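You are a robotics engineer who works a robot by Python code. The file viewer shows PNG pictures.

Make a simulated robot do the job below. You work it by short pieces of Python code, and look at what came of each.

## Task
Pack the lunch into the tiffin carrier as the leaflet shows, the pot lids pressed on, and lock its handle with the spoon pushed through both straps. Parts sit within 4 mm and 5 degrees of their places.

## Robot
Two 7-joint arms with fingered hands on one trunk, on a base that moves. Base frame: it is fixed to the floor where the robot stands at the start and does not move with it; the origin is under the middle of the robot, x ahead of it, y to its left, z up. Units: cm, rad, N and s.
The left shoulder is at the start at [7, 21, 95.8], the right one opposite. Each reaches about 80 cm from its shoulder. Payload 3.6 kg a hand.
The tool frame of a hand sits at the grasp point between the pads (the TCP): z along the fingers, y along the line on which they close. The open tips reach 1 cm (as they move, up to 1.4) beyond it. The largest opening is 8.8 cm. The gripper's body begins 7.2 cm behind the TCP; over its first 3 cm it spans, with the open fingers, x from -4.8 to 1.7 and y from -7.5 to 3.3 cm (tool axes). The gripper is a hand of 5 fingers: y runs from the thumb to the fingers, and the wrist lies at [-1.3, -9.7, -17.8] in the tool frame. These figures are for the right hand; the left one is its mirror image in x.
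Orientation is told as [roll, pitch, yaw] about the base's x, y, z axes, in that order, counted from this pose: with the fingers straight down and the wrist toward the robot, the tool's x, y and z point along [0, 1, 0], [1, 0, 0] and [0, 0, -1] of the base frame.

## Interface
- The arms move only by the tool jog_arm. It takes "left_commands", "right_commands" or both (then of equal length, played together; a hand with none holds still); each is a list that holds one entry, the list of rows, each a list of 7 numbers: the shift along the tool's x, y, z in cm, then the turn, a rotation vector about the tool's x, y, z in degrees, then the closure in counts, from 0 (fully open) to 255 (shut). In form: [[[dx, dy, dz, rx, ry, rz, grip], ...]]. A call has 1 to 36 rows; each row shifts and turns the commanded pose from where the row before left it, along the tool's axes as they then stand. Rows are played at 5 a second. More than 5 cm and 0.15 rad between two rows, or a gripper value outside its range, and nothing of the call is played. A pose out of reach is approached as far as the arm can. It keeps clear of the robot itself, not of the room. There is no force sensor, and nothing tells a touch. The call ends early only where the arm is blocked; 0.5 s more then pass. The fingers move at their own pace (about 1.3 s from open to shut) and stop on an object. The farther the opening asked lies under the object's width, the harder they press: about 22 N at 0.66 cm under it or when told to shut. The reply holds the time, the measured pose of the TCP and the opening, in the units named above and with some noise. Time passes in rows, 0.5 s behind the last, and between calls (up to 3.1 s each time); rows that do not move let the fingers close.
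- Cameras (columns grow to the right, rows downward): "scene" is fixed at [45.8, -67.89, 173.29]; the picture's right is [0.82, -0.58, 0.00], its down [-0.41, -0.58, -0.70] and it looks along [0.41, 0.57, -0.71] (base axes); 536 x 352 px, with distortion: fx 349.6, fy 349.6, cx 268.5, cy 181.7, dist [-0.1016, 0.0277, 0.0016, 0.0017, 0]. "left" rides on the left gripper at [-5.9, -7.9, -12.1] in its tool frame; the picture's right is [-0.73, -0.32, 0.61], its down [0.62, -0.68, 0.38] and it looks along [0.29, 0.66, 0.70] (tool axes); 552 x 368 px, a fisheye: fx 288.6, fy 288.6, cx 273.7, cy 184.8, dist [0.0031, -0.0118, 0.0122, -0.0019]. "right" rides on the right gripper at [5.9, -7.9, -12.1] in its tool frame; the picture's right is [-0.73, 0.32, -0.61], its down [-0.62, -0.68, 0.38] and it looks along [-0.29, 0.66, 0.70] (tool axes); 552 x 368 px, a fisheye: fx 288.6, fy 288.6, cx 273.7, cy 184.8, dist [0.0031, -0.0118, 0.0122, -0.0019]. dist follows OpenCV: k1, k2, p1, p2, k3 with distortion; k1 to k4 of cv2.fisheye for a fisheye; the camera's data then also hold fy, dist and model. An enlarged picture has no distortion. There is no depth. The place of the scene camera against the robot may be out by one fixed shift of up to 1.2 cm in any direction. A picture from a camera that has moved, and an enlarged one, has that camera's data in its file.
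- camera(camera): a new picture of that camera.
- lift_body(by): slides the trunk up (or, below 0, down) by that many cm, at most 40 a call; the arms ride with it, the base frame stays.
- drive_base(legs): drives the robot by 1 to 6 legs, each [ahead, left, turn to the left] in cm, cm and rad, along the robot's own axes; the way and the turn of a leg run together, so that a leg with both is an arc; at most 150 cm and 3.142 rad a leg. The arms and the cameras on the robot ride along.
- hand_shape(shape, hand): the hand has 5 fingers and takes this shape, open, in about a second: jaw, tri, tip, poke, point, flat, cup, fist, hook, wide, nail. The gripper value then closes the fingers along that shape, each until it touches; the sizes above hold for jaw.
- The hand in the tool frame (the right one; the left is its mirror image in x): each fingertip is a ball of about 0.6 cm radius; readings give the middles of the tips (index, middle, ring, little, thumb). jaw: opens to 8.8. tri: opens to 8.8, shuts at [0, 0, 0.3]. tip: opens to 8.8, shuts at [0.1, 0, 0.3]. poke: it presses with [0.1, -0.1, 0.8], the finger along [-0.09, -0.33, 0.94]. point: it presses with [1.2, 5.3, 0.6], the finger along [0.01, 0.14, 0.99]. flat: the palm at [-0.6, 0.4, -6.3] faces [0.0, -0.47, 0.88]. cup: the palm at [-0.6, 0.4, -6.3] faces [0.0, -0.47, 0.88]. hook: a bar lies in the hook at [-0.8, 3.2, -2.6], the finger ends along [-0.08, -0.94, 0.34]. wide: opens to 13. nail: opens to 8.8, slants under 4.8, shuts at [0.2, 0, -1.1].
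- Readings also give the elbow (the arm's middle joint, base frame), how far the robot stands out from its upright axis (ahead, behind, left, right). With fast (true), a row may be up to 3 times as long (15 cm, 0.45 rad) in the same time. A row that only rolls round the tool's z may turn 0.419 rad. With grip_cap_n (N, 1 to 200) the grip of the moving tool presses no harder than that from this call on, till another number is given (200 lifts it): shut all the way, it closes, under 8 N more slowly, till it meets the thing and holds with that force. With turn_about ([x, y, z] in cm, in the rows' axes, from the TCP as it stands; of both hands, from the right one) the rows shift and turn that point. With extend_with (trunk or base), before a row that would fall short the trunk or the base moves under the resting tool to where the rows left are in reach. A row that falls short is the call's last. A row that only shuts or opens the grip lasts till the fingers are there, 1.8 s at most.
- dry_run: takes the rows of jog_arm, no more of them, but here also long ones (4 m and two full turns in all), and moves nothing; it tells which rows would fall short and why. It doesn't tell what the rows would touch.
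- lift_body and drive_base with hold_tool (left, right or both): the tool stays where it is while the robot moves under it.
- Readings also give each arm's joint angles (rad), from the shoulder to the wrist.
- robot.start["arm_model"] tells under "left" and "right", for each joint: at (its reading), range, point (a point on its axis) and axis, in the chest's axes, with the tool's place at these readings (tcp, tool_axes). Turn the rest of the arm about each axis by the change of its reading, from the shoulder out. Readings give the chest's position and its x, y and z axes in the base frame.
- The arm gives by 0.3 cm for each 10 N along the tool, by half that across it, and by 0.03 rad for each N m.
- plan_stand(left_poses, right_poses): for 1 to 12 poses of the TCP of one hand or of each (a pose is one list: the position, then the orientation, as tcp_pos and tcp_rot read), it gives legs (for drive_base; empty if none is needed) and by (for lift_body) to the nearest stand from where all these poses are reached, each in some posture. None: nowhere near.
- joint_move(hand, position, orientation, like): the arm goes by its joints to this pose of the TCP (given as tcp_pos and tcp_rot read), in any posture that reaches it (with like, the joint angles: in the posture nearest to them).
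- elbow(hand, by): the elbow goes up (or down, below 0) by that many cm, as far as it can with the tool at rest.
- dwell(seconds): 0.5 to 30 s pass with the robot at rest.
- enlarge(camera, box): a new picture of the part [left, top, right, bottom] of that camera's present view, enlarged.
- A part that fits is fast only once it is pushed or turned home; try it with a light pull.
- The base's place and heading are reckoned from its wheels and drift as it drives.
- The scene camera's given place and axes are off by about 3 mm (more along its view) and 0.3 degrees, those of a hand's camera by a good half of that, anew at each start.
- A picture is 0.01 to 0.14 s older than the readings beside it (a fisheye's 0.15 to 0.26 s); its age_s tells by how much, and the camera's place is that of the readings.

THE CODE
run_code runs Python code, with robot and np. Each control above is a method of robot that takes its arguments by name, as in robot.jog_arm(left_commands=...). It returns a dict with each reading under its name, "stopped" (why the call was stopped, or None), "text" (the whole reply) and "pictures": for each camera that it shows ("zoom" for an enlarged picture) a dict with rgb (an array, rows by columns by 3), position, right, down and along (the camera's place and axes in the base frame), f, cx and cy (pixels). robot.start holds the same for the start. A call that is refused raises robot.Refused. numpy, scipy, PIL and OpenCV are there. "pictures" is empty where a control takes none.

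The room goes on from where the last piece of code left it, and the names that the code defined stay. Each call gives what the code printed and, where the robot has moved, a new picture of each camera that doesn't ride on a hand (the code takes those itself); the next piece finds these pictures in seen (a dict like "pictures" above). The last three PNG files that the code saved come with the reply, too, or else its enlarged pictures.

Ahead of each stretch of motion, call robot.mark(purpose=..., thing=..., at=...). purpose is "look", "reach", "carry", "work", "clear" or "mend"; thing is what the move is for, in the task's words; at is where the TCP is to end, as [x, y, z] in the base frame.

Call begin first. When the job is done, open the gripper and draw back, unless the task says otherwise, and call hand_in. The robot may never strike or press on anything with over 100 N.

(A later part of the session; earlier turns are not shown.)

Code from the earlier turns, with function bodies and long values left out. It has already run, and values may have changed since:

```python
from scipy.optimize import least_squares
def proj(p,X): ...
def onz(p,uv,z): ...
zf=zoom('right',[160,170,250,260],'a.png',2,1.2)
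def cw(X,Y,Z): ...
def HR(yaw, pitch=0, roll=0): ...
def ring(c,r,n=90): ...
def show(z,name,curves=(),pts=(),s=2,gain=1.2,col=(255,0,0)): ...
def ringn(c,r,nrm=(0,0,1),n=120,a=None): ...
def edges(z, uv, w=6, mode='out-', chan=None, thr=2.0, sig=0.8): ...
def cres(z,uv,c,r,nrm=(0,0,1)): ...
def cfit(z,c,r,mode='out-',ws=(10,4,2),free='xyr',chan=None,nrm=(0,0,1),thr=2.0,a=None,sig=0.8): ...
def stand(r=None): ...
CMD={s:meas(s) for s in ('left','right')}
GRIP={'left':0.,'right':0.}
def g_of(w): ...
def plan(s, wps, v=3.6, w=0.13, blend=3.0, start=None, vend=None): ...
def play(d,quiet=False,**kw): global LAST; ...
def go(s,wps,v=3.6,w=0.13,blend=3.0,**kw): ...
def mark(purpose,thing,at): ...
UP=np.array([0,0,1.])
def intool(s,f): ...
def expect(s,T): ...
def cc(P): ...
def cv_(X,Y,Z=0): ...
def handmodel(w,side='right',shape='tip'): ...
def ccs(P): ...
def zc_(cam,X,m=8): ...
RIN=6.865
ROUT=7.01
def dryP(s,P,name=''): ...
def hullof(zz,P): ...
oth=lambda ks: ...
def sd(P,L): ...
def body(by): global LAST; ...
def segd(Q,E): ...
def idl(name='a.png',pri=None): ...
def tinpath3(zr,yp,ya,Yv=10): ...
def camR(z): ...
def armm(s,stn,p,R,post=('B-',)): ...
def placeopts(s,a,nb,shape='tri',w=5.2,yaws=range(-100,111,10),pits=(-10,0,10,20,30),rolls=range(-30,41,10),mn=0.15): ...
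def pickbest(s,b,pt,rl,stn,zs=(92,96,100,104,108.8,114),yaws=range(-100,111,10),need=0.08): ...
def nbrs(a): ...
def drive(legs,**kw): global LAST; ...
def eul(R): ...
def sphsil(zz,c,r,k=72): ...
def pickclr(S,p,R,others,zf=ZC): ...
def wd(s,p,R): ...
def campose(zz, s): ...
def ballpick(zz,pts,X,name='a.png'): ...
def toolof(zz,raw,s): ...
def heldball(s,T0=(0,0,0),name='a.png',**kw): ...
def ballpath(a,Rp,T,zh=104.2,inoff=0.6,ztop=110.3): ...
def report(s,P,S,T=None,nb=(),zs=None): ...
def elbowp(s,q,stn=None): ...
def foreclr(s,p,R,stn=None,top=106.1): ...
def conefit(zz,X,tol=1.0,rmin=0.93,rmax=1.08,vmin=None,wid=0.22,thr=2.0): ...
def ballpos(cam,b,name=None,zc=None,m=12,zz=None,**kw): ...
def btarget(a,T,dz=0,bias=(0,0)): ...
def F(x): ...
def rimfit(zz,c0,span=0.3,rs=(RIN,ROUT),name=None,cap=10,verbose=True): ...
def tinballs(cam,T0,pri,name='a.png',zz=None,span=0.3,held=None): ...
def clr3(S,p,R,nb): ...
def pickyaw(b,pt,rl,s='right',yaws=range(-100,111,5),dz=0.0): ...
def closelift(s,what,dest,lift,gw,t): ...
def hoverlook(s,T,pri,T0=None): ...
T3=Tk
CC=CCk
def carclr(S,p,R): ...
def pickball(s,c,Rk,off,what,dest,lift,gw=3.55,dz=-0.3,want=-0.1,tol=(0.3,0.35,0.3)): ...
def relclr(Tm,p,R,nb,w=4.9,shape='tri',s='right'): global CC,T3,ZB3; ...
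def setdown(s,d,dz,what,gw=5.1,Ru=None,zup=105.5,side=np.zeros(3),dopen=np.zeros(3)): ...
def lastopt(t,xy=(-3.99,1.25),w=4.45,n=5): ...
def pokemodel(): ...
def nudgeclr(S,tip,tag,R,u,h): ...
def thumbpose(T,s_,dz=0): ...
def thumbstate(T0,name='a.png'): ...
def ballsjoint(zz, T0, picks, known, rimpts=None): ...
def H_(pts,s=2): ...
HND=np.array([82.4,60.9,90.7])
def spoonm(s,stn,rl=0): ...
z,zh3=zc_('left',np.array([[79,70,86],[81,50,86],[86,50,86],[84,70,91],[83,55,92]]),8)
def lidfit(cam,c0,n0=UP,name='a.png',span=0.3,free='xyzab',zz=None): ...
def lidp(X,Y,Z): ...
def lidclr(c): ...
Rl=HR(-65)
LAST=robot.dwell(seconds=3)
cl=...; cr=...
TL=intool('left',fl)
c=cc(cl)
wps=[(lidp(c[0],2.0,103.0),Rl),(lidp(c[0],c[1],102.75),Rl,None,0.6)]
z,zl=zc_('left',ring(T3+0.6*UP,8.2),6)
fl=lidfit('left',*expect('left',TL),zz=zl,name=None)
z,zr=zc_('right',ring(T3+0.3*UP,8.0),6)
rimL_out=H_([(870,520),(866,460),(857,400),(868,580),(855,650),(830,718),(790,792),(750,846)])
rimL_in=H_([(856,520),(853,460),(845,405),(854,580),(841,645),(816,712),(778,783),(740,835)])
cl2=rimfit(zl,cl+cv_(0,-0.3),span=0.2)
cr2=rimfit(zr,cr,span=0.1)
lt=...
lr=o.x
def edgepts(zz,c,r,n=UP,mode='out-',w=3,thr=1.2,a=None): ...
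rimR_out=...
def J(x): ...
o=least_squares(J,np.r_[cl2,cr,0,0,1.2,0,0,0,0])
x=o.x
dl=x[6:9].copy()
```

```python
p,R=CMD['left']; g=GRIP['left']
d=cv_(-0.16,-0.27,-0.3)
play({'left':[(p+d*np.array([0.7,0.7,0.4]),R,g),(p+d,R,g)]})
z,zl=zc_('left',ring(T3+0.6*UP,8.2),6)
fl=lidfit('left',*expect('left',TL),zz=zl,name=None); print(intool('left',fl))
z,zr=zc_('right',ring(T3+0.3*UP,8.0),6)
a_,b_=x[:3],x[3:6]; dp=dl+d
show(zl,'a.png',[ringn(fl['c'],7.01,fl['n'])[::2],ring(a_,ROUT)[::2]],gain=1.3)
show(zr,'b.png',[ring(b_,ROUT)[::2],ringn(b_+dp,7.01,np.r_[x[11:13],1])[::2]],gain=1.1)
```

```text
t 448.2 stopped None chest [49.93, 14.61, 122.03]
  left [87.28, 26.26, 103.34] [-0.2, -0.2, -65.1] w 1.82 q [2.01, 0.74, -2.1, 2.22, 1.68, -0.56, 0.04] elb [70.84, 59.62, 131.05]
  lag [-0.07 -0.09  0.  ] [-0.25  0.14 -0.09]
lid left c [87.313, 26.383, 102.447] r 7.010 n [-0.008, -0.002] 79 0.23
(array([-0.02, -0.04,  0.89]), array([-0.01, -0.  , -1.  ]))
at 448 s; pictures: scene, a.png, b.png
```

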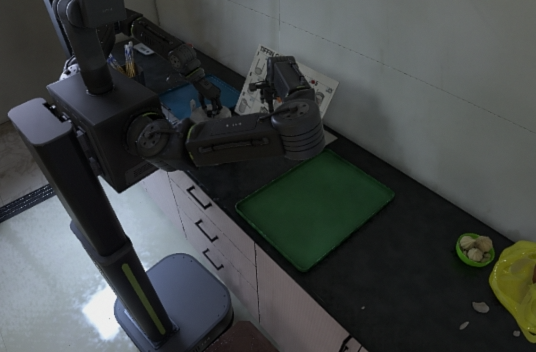

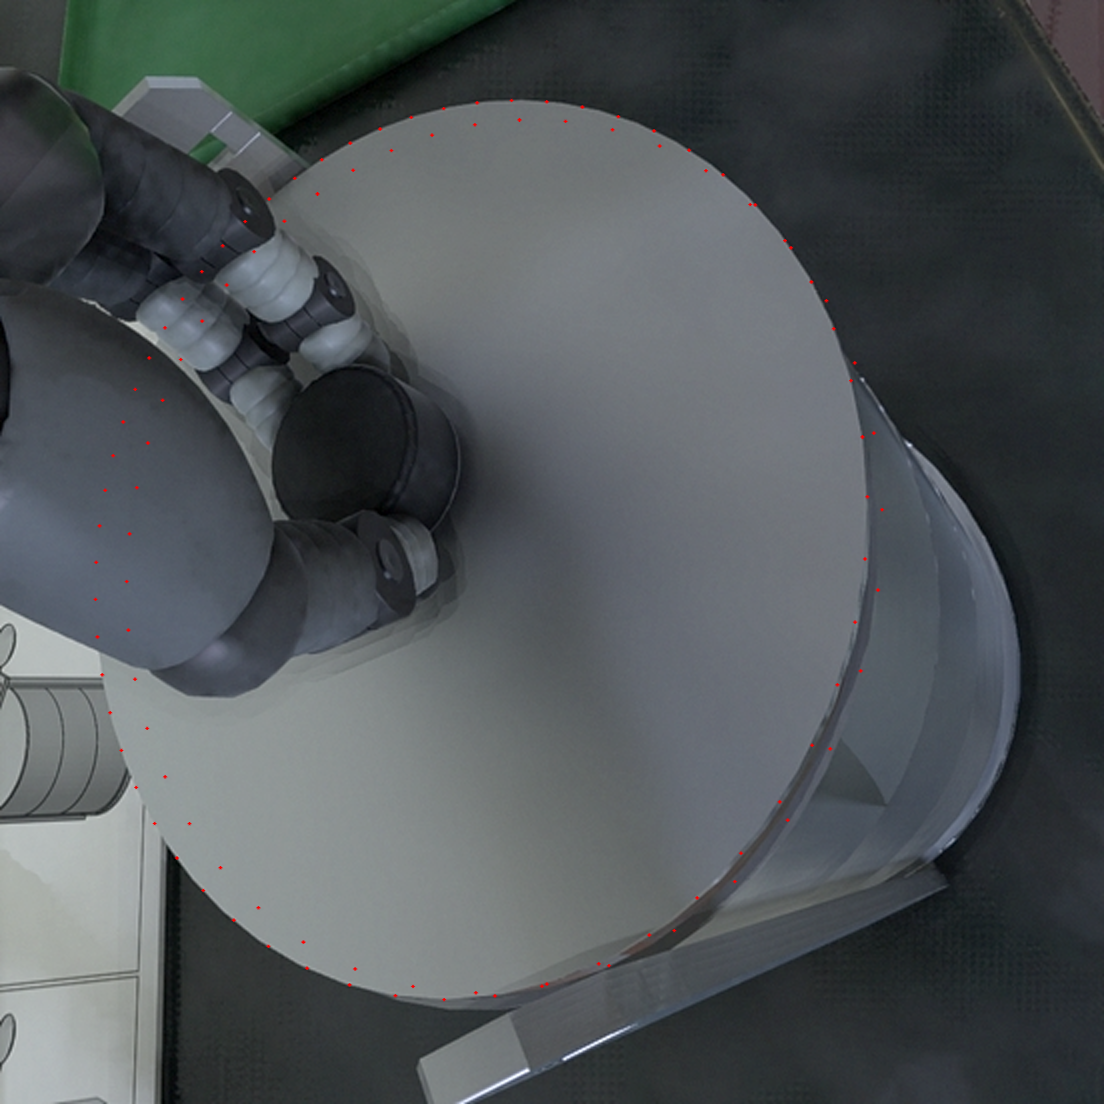

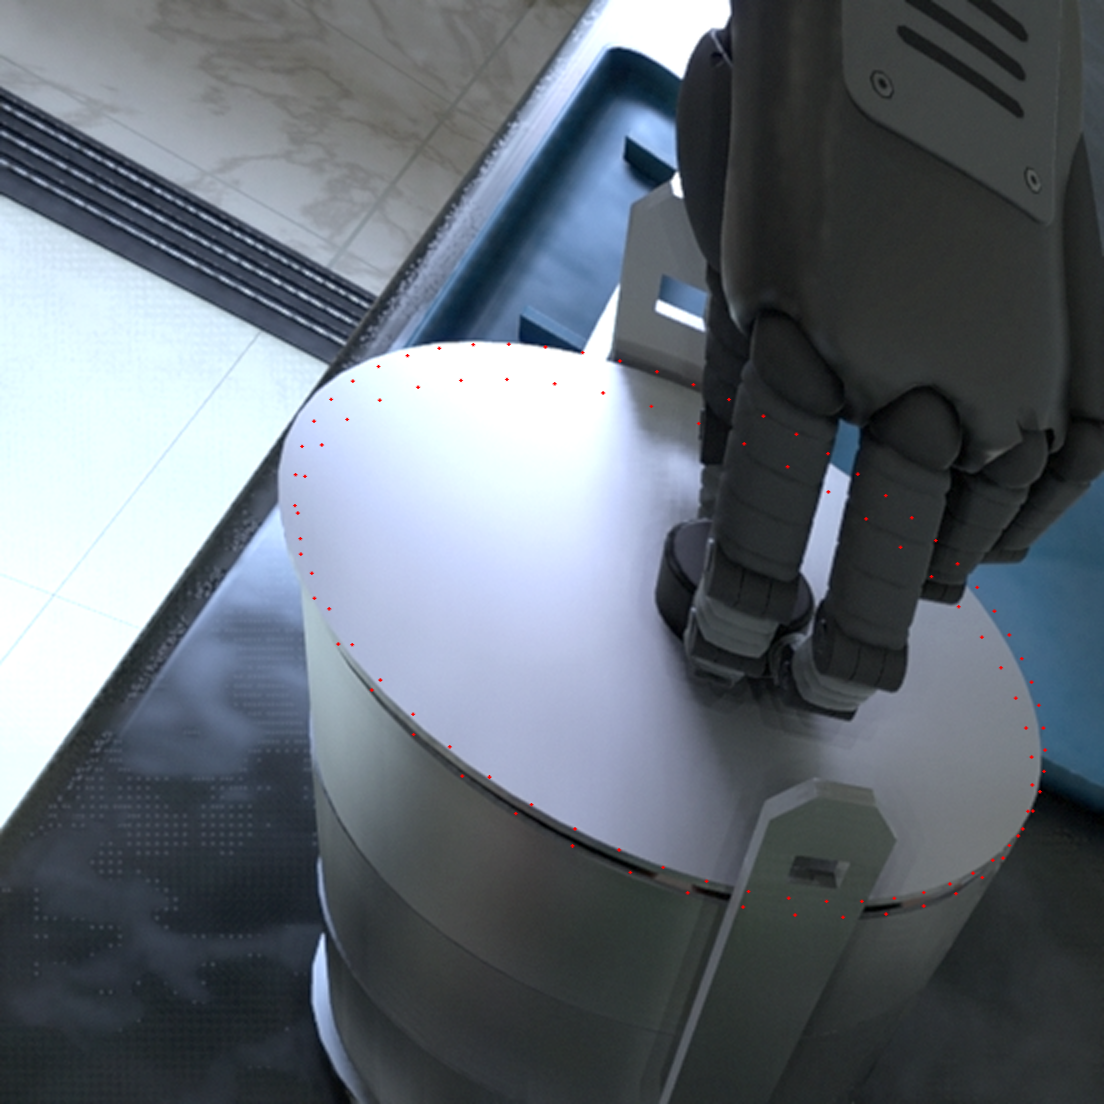

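```python
n2=np.r_[x[11:13],1]; n2/=np.linalg.norm(n2)
lt=H_([(400,349),(440,342),(480,341),(530,345),(580,352),(350,368),(310,398),(285,440),(279,485),(286,535),(305,590),(1041,760),(1034,700),(1014,655),(985,610),(1034,808),(1010,848),(975,873),(930,892),(340,643),(400,708),(500,788),(600,845),(700,881)])
o=least_squares(lambda y:cres(zr,lt,y,7.01,n2),b_+dp); print(cc(o.x)-cc(b_),o.fun.round(1))
o=least_squares(lambda y:cres(zr,lt,y[:3],7.01,np.r_[y[3:],1]),np.r_[b_+dp,0,0]); print(cc(o.x[:3])-cc(b_),o.x[3:],o.fun.round(1))
# close zooms of the gap
z1=zc_('left',ring(a_,7.2)[np.argsort(np.linalg.norm(ring(a_,7.2)-cw(-4.5,-5.5,101.7),axis=1))[:30]],8)[1]; show(z1,'a.png',[ring(a_,ROUT),ring(a_,RIN)],gain=1.6)
z2=zc_('right',ring(b_,7.2)[np.argsort(np.linalg.norm(ring(b_,7.2)-cw(6.5,-2.5,101.5),axis=1))[:36]],8)[1]; show(z2,'b.png',[ring(b_,ROUT)],gain=1.4)
```

```text
[ 0.19 -0.18  0.87] [ 0.3  0.2 -0.3 -0.7 -0.6  0.6  1.   1.   0.5  0.1  0.5 -0.4 -0.2 -1.2 -2.   1.1  1.7  0.7  0.4 -0.3 -1.2 -1.3 -0.7 -0.9]
[ 0.33 -0.21  0.98] [ 0.   -0.01] [ 0.   0.1 -0.  -0.2  0.3 -0.1  0.1  0.1 -0.2 -0.3  0.5 -0.6  0.5  0.1 -0.4  0.2  0.5 -0.3 -0.3  0.1 -0.4 -0.1  0.5 -0. ]
at 448 s; pictures: a.png, b.png
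```

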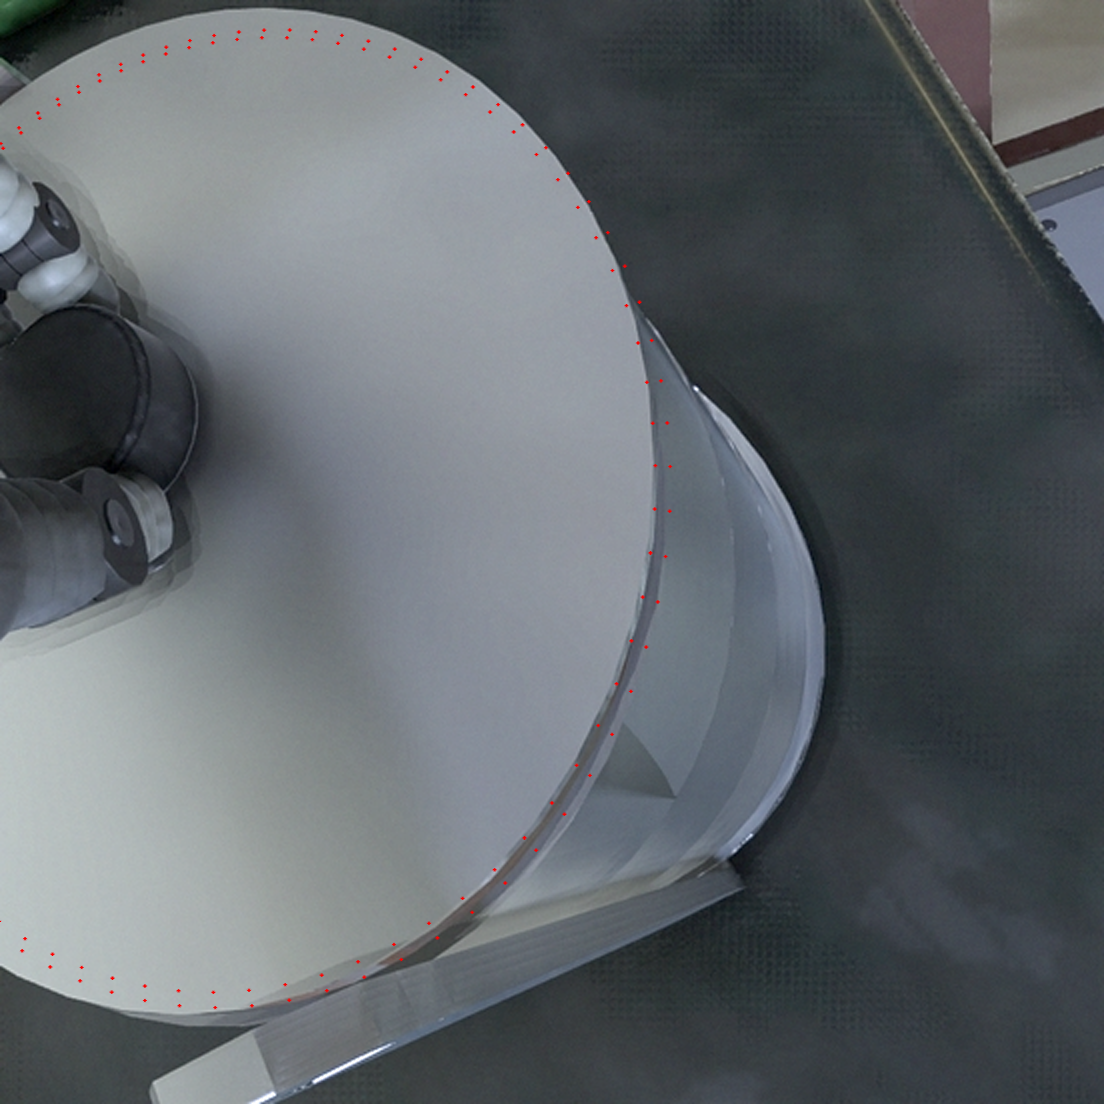

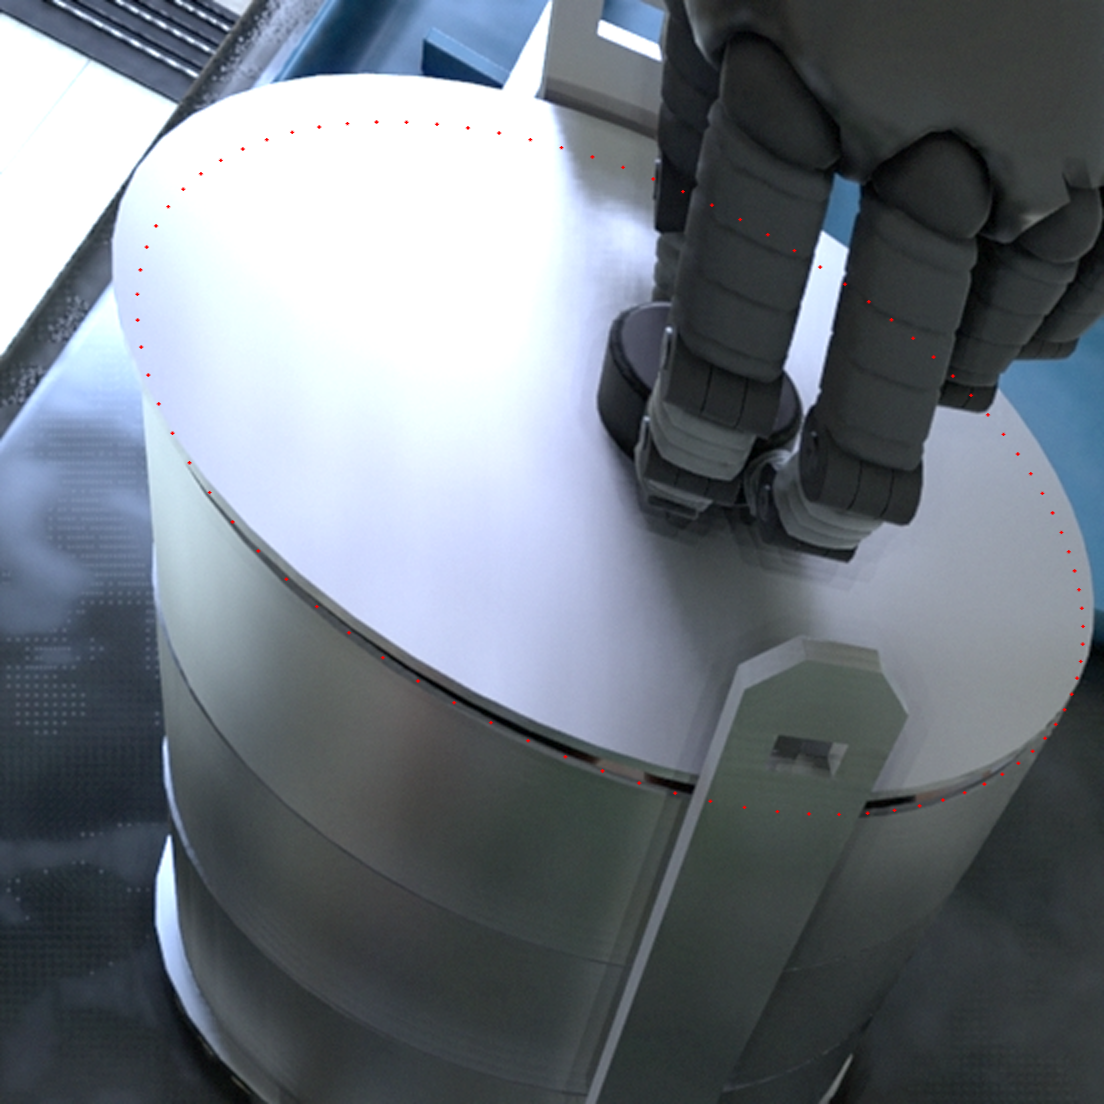

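```python
ro=H_([(664,470),(662,540),(652,610),(632,680),(600,748),(560,812),(510,875),(660,430)])
def J2(y):
    a,b,d=y[:3],y[3:6],y[6:9]; n=np.r_[y[9:11],1]; n2=np.r_[y[11:13],1]
    return np.r_[cres(z1,ro,a,ROUT),0.5*cres(zl,fl['uv'],a+d,7.01,n),cres(zr,rimR_out[3:],b,ROUT),cres(zr,lt,b+d,7.01,n2),(b-cr)/0.1*0.5,(a-a_)/0.2*0.5,(n-n2)[:2]/0.01*0.5]
o=least_squares(J2,np.r_[a_,b_,0,0,0.8,0,0,0,0]); y=o.x; print(cc(y[:3]),cc(y[3:6]),'d',(cc(CC+y[6:9])).round(2),y[9:].round(3),o.fun.std())
print(cc(zr['position']),cc(zl['position']))
```

```text
[ -0.2   -0.05 101.77] [ -0.03   0.29 101.57] d [ 0.1  -0.12  0.67] [-0.01 -0.01  0.   -0.01] 0.3879024878441396
[ 22.22  -6.99 122.45] [ -7.88  -5.9  115.36]
at 448 s; pictures: none, as the robot has not moved
```

```python
p,R=CMD['left']; g=GRIP['left']
d=cv_(-0.08,0.13,0)
play({'left':[(p+d-0.05*UP,R,g),(p+d-0.25*UP,R,g),(p+d-0.5*UP,R,g),(p+d-0.68*UP,R,g)]}); print(LAST['left_fingertips'])
z,zl=zc_('left',ring(T3+0.6*UP,8.2),6)
fl=lidfit('left',*expect('left',TL),zz=zl,name=None); print(intool('left',fl))
z,zr=zc_('right',ring(T3+0.1*UP,7.6),4)
b_=y[3:6]
show(zl,'a.png',gain=1.3)
show(zr,'b.png',[ring(cr+0.2*UP,7.01)[::2]],gain=1.1)
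```

```text
t 449.2 stopped None chest [49.94, 14.61, 122.03]
  left [87.52, 26.3, 102.75] [-0.1, -0.2, -65.1] w 1.82 q [2.0, 0.74, -2.11, 2.21, 1.66, -0.55, 0.04] elb [70.77, 59.4, 130.57]
  lag [ 0.09 -0.18  0.09] [-0.2   0.03 -0.09]
[[-0.67, 1.61, 0.37], [0.91, 1.46, 0.32], [2.17, -0.44, -5.48], [3.12, -0.51, -5.88], [-0.07, -1.68, 0.18]]
lid left c [87.401, 26.498, 101.772] r 7.010 n [-0.006, -0.004] 82 0.18
(array([-0.02, -0.03,  0.89]), array([-0.01,  0.  , -1.  ]))
at 449 s; pictures: scene, a.png, b.png
```

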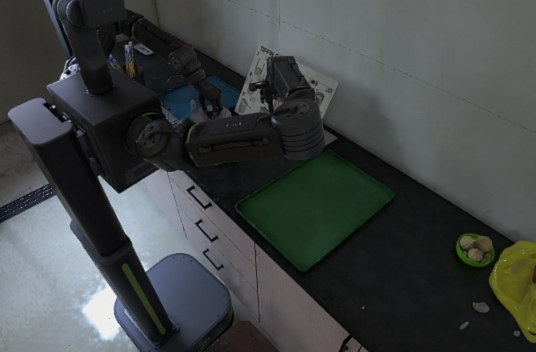

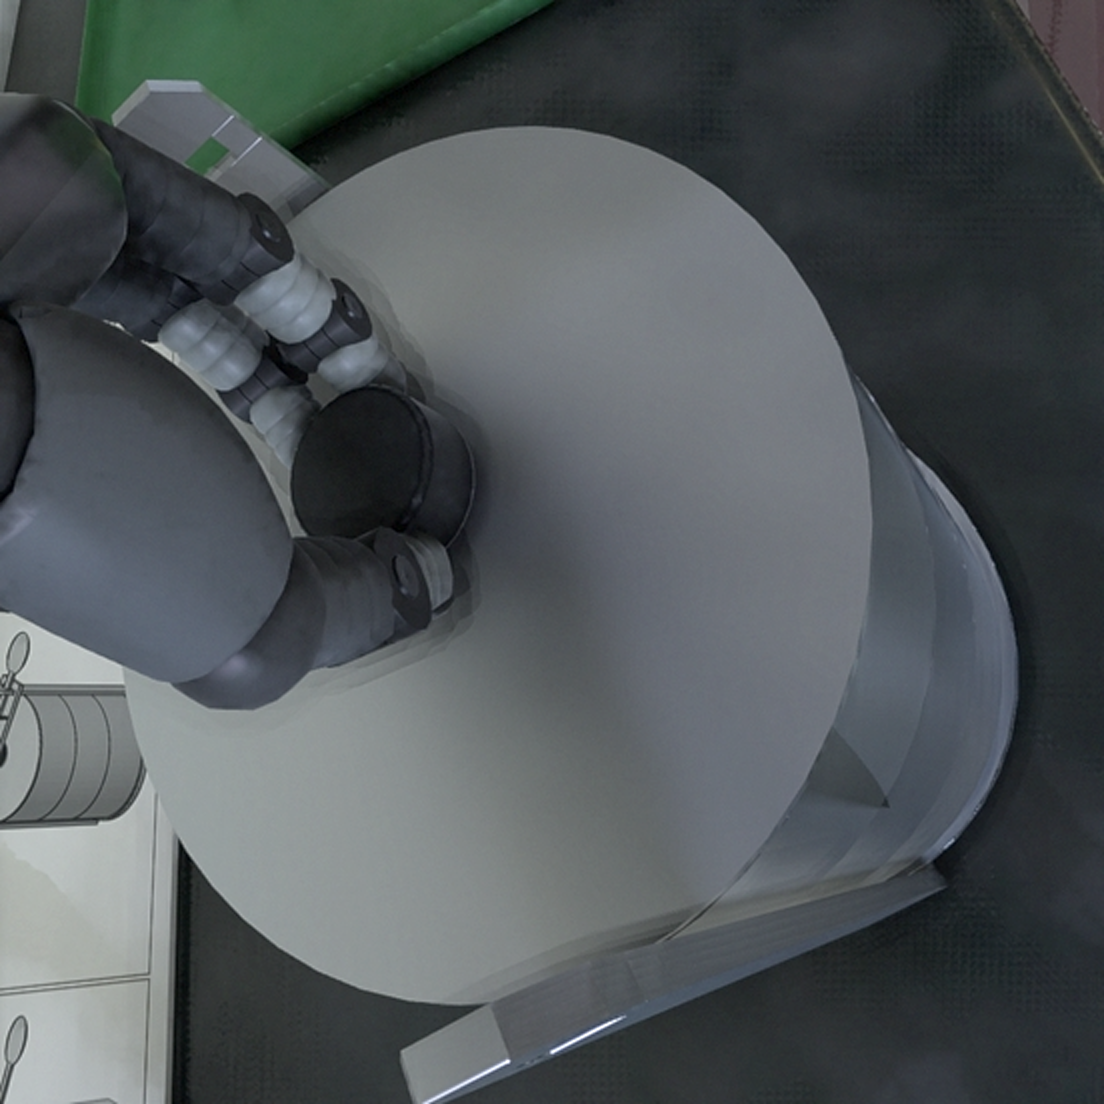

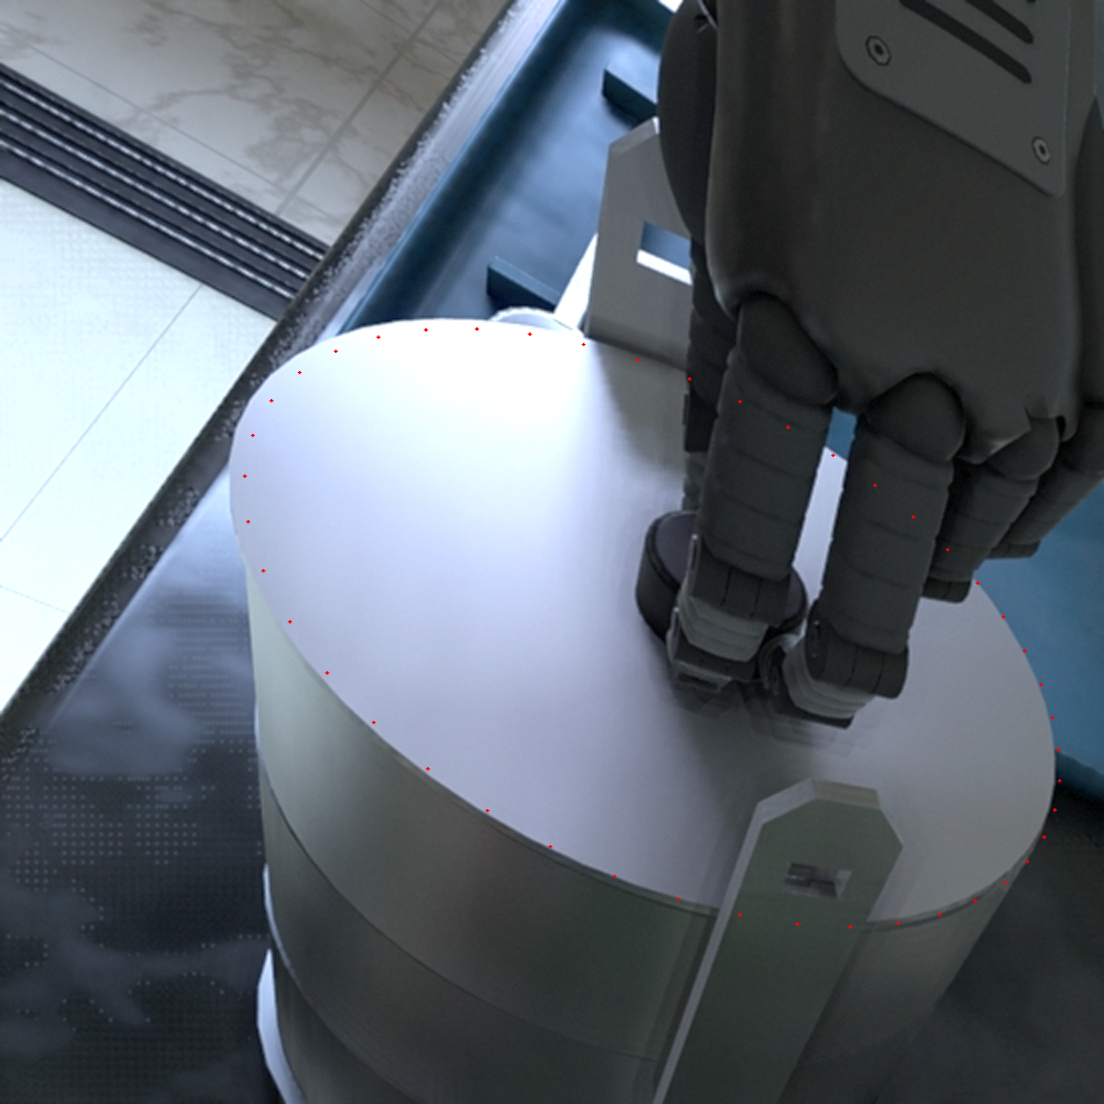

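```python
def lidR(zr,c0,name=None):
    uv=edges(zr,proj(zr,ring(c0,7.01,180)),5,'out-',None,1.5,0.9)
    P=ccs(onz(zr,uv,c0[2])); an=np.degrees(np.arctan2(P[:,1],P[:,0]))%360
    uv=uv[((an>195)&(an<290))|((an>35)&(an<115))]
    o=least_squares(lambda y:cres(zr,uv,y,7.01,[0,-0.005,1]),c0,loss='cauchy',f_scale=0.5)
    return o.x,len(uv),o.fun.std()
lt=H_([(400,322),(450,319),(490,321),(340,335),(285,363),(245,410),(230,470),(237,530),(262,590),(1055,760),(1048,705),(1028,655),(1000,612),(1048,810),(1025,860),(990,890),(940,912),(320,672),(400,750),(500,818),(600,870),(700,906)])
o=least_squares(lambda y:cres(zr,lt,y[:3],7.01,np.r_[y[3:],1]),np.r_[cr,0,0]); print(cc(o.x[:3]),'rim',cc(cr),cc(b_),o.x[3:].round(3),o.fun.round(1))
z1=zc_('right',np.array([cw(2,-7,101.5),cw(5,-5,101.5),cw(0,-7,100),cw(0,-7,102.5)]),6)[1]; show(z1,'a.png',gain=1.1)
z2=zc_('right',np.array([cw(7,1.5,101.5),cw(3,6.5,101.5),cw(6,4,100.5),cw(6,4,102.5)]),6)[1]; show(z2,'b.png',gain=1.4)
z3=zc_('left',np.array([cw(-7,-1.5,101.5),cw(-4,-6,101.5)]),10)[1]; show(z3,'c.png',gain=1.4)
```

```text
[ -0.07   0.23 101.74] rim [ -0.16   0.39 101.36] [ -0.03   0.29 101.57] [0. 0.] [-0.2 -0.1 -0.1 -0.1  0.   0.1  0.2  0.3  0.2 -0.8  0.5  0.8  0.1 -1.2  0.4  0.5  0.3 -0.1 -0.1 -0.7 -0.2  0.5]
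at 449 s; pictures: a.png, b.png, c.png
```

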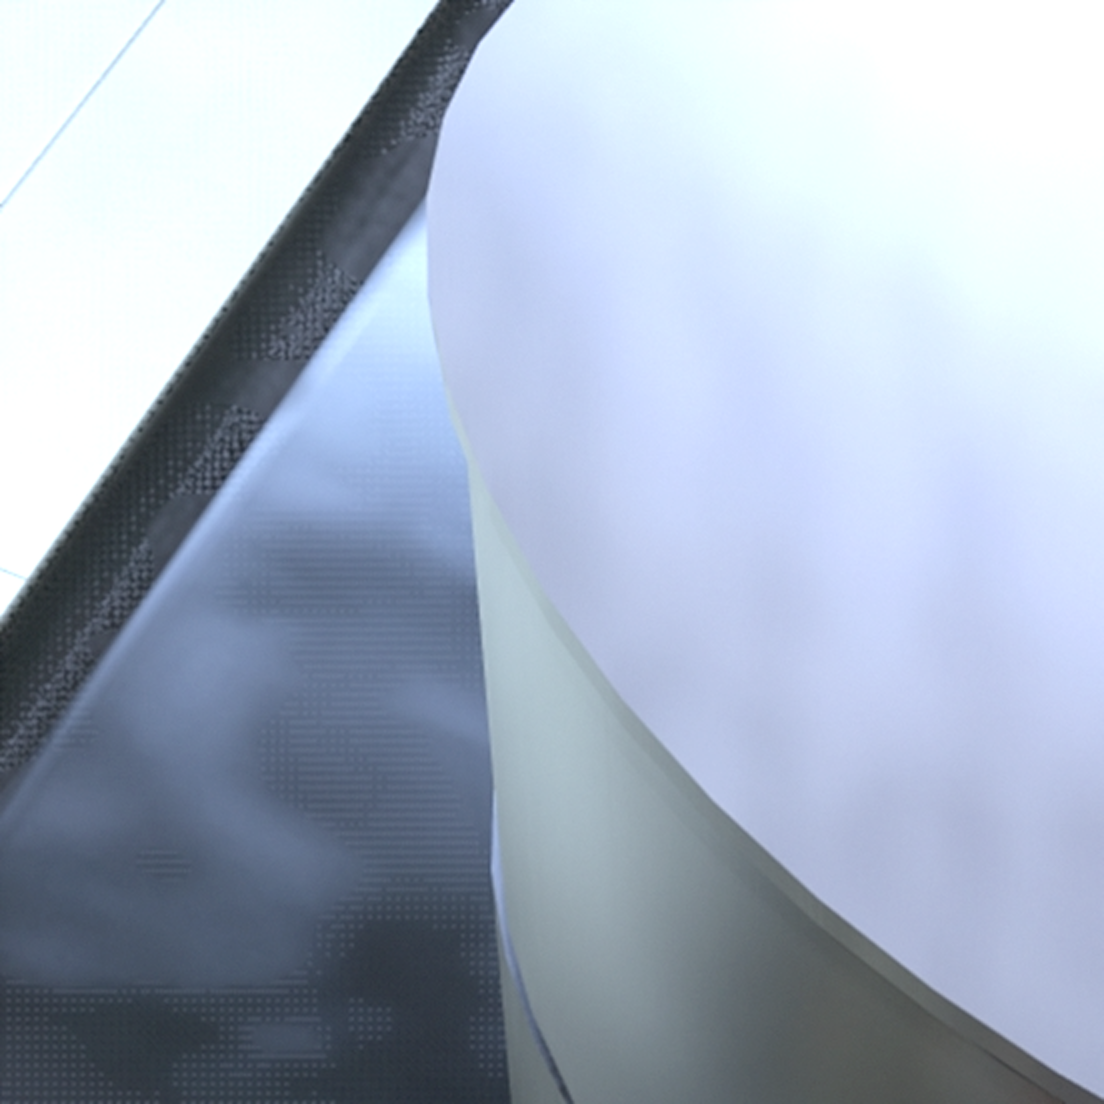

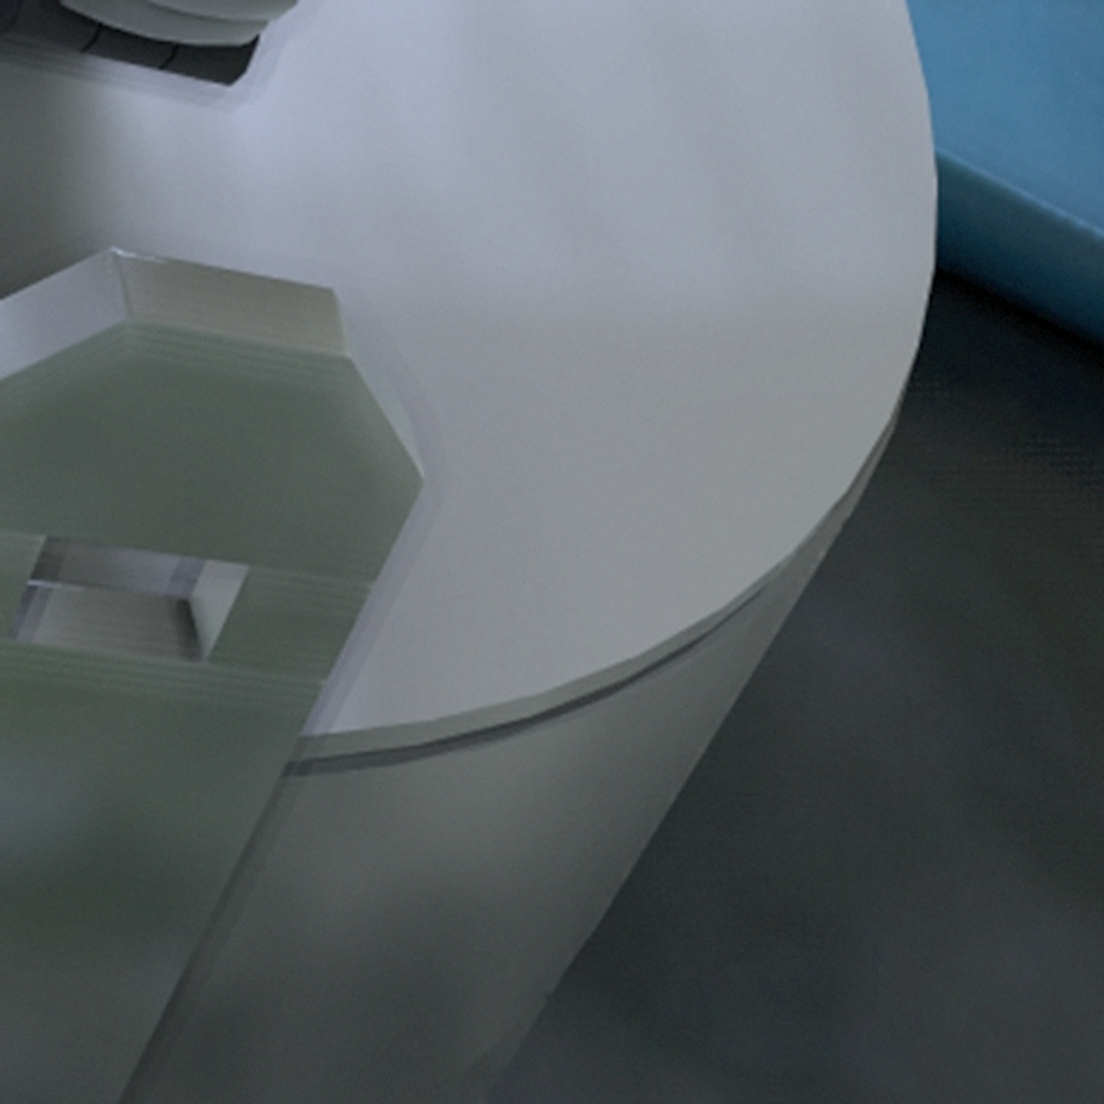

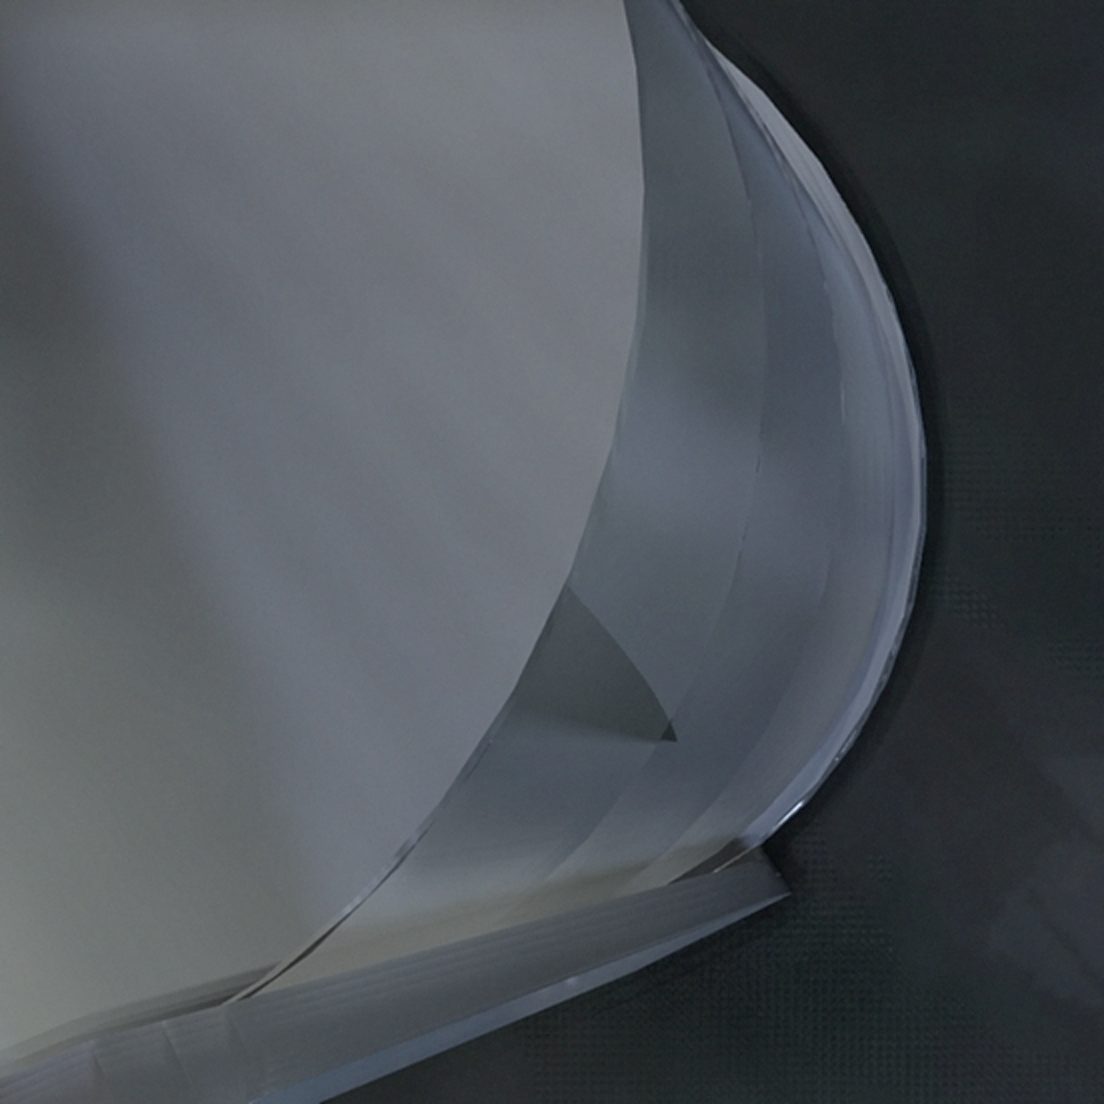

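```python
p,R=CMD['left']; g=GRIP['left']
mark('work','top lid',p-0.35*UP)
play({'left':[(p+cv_(0,0.05,-0.18),R,g),(p+cv_(0,0.07,-0.38),R,g)]}); print(LAST['left_fingertips'])
z,zr=zc_('right',ring(T3+0.1*UP,7.6),4); show(zr,'a.png',[ring(cr+0.2*UP,7.01)[::2]],gain=1.1)
z2=zc_('right',np.array([cw(7,1.5,101.5),cw(3,6.5,101.5),cw(6,4,100.5),cw(6,4,102.5)]),6)[1]; show(z2,'b.png',gain=1.4)
fl=lidfit('left',*expect('left',TL),name=None); print(intool('left',fl))
```

```text
t 449.7 stopped None chest [49.88, 14.67, 122.09]
  left [87.52, 26.29, 102.73] [-0.1, -0.3, -65.1] w 1.87 q [2.0, 0.74, -2.11, 2.21, 1.66, -0.55, 0.04] elb [70.75, 59.48, 131.03]
  lag [ 0.02 -0.22  0.45] [-0.31 -0.02 -0.09]
[[-0.67, 1.61, 0.37], [0.91, 1.46, 0.32], [2.17, -0.44, -5.48], [3.12, -0.51, -5.88], [-0.07, -1.68, 0.18]]
lid left c [87.462, 26.547, 101.414] r 7.010 n [-0.001, -0.003] 79 0.19
(array([-0.01, -0.05,  0.86]), array([-0.,  0., -1.]))
at 450 s; pictures: scene, a.png, b.png
```

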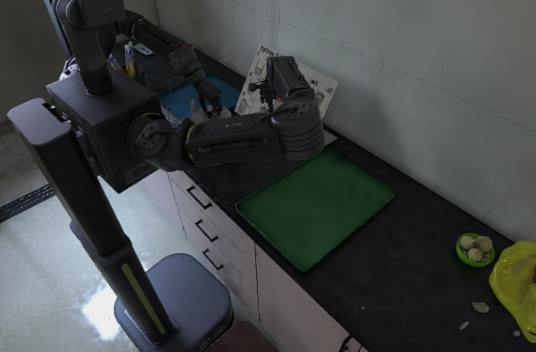

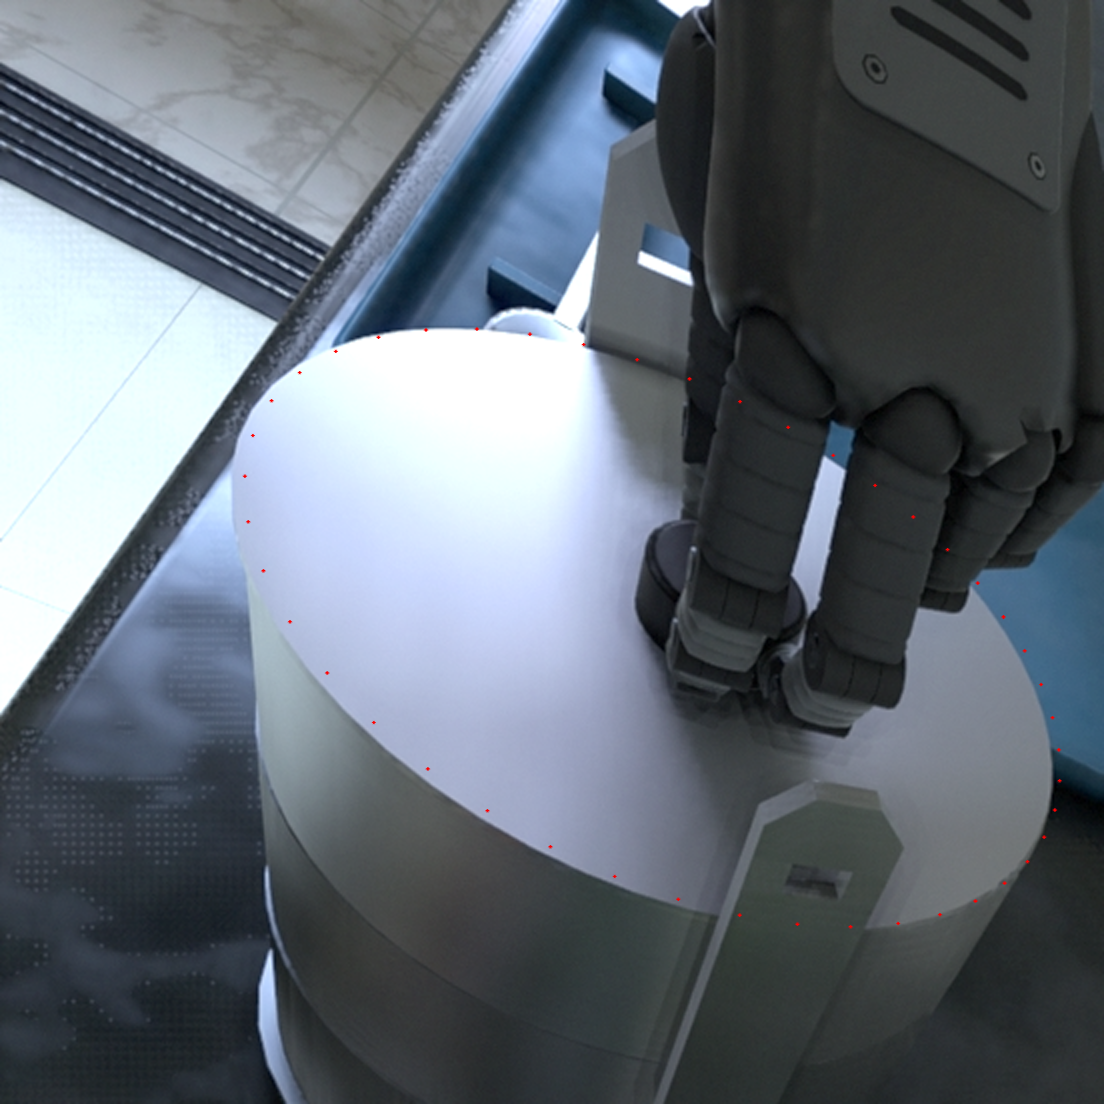

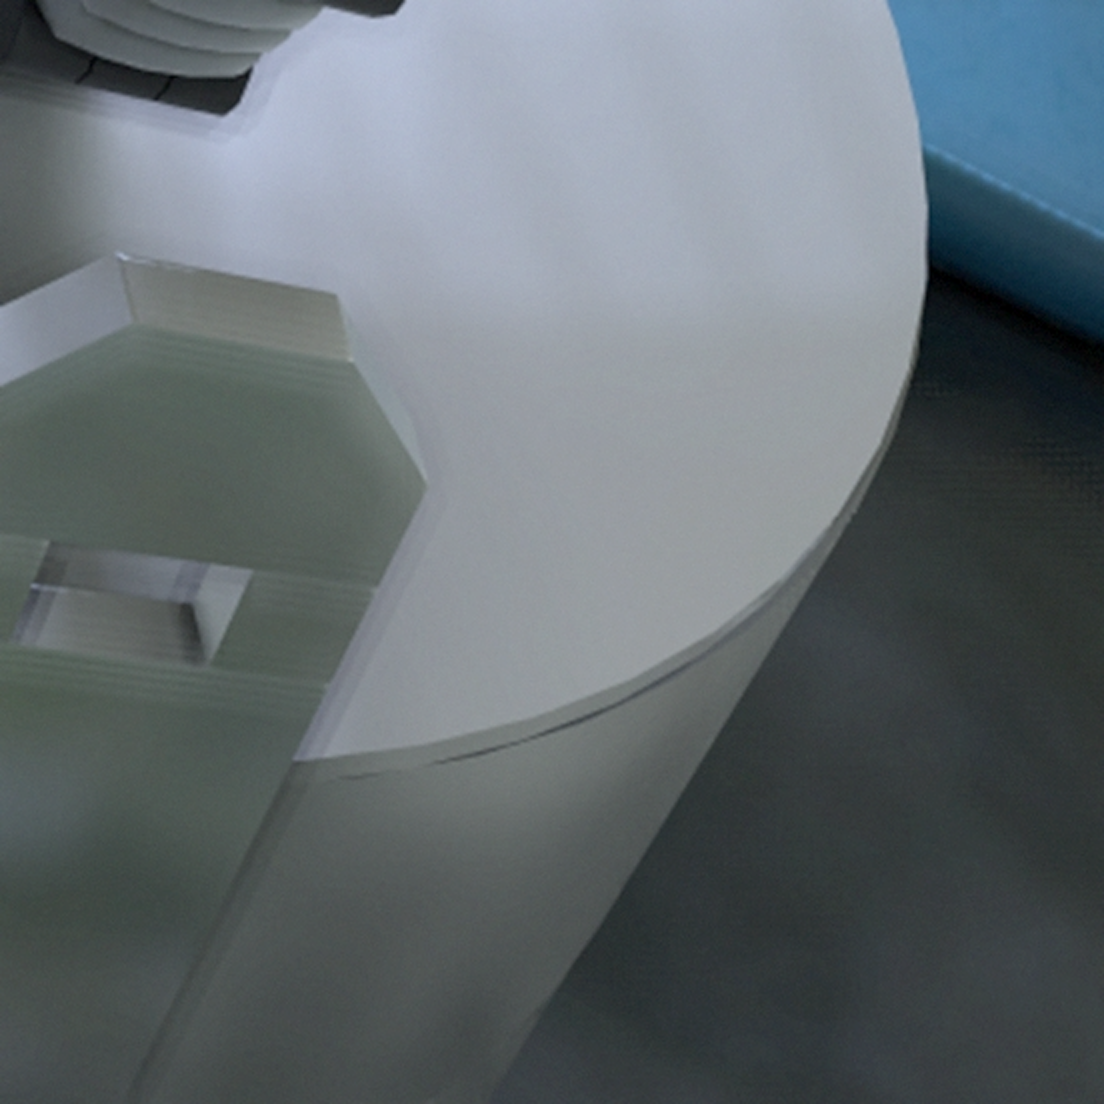

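```python
show(zh3,'a.png',pts=[HND],gain=1.0); show(zf,'b.png',gain=1.2)
p,R=CMD['left']; Rh=HR(5.5)
p1=p+np.array([0.0,-0.12,0.35])
wps=[(p1+3*UP,R,g_of(4.2),1.5),(cw(-1.0,1.5,110.5),HR(-58)),(np.array([86.5,42,109.5]),HR(-35)),(np.r_[HND[:2]+[0.5,-2],101],HR(0)),(HND+4.5*UP,Rh,None,2.0)]
GRIP0=GRIP['left']; GRIP['left']=g_of(4.2)
P=plan('left',wps,v=3.2,blend=[1,3,5,3],start=(p1,R)); GRIP['left']=GRIP0
S=handmodel(4.2,'left','tri')
for p_,R_,g in P: print(p_.round(1),'hand %.1f'%carclr(S,p_,R_),'d %.0f'%wd('left',p_,R_),'m %.2f'%armm('left',stand(),p_,R_))
dryP('left',P)
print(foreclr('left',HND,Rh))
```

```text
[ 87.5  26.4 103.7] hand 1.4 d 32 m 0.31
[ 87.5  26.4 105.2] hand 2.9 d 32 m 0.31
[ 87.9  27.  107.7] hand 3.8 d 32 m 0.31
[ 88.2  28.7 110.1] hand 4.2 d 32 m 0.31
[ 87.9  31.8 110.2] hand 3.6 d 31 m 0.27
[ 87.5  34.9 110. ] hand 4.4 d 31 m 0.24
[ 87.1  37.9 109.8] hand 4.8 d 30 m 0.23
[ 86.6  41.  109.3] hand 6.2 d 30 m 0.21
[ 86.1  43.9 108.4] hand 8.4 d 30 m 0.20
[ 85.5  46.7 107.1] hand 10.9 d 29 m 0.20
[ 84.9  49.4 105.8] hand 13.6 d 29 m 0.20
[ 84.3  52.2 104.4] hand 16.3 d 30 m 0.22
[ 83.8  54.9 103. ] hand 19.3 d 30 m 0.24
[ 83.2  57.5 101.6] hand 20.8 d 31 m 0.26
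[82.8 59.2 99.7] hand 21.0 d 32 m 0.29
[82.6 60.  97.8] hand 20.9 d 32 m 0.31
[82.5 60.6 96.1] hand 20.9 d 33 m 0.34
[82.4 60.9 95.2] hand 20.9 d 33 m 0.35
dry  every row is in reach
['45B- m0.08 f30.3 z99', '59B- m0.26 f30.3 z104', '75B+ m0.16 f30.3 z109', '75B- m0.41 f30.3 z109', '90B+ m0.34 f30.3 z115', '90B- m0.41 f30.3 z115', '105A+ m0.41 f30.3 z121', '105A- m0.41 f30.3 z121', '119A+ m0.41 f30.3 z126', '119A- m0.41 f30.3 z126', '135A+ m0.04 f30.3 z131', '135A- m0.41 f30.3 z131', '150A- m0.38 f30.3 z134', '165A+ m0.17 f30.3 z137', '165A- m0.10 f30.3 z137']
at 450 s; pictures: scene, a.png, b.png
```

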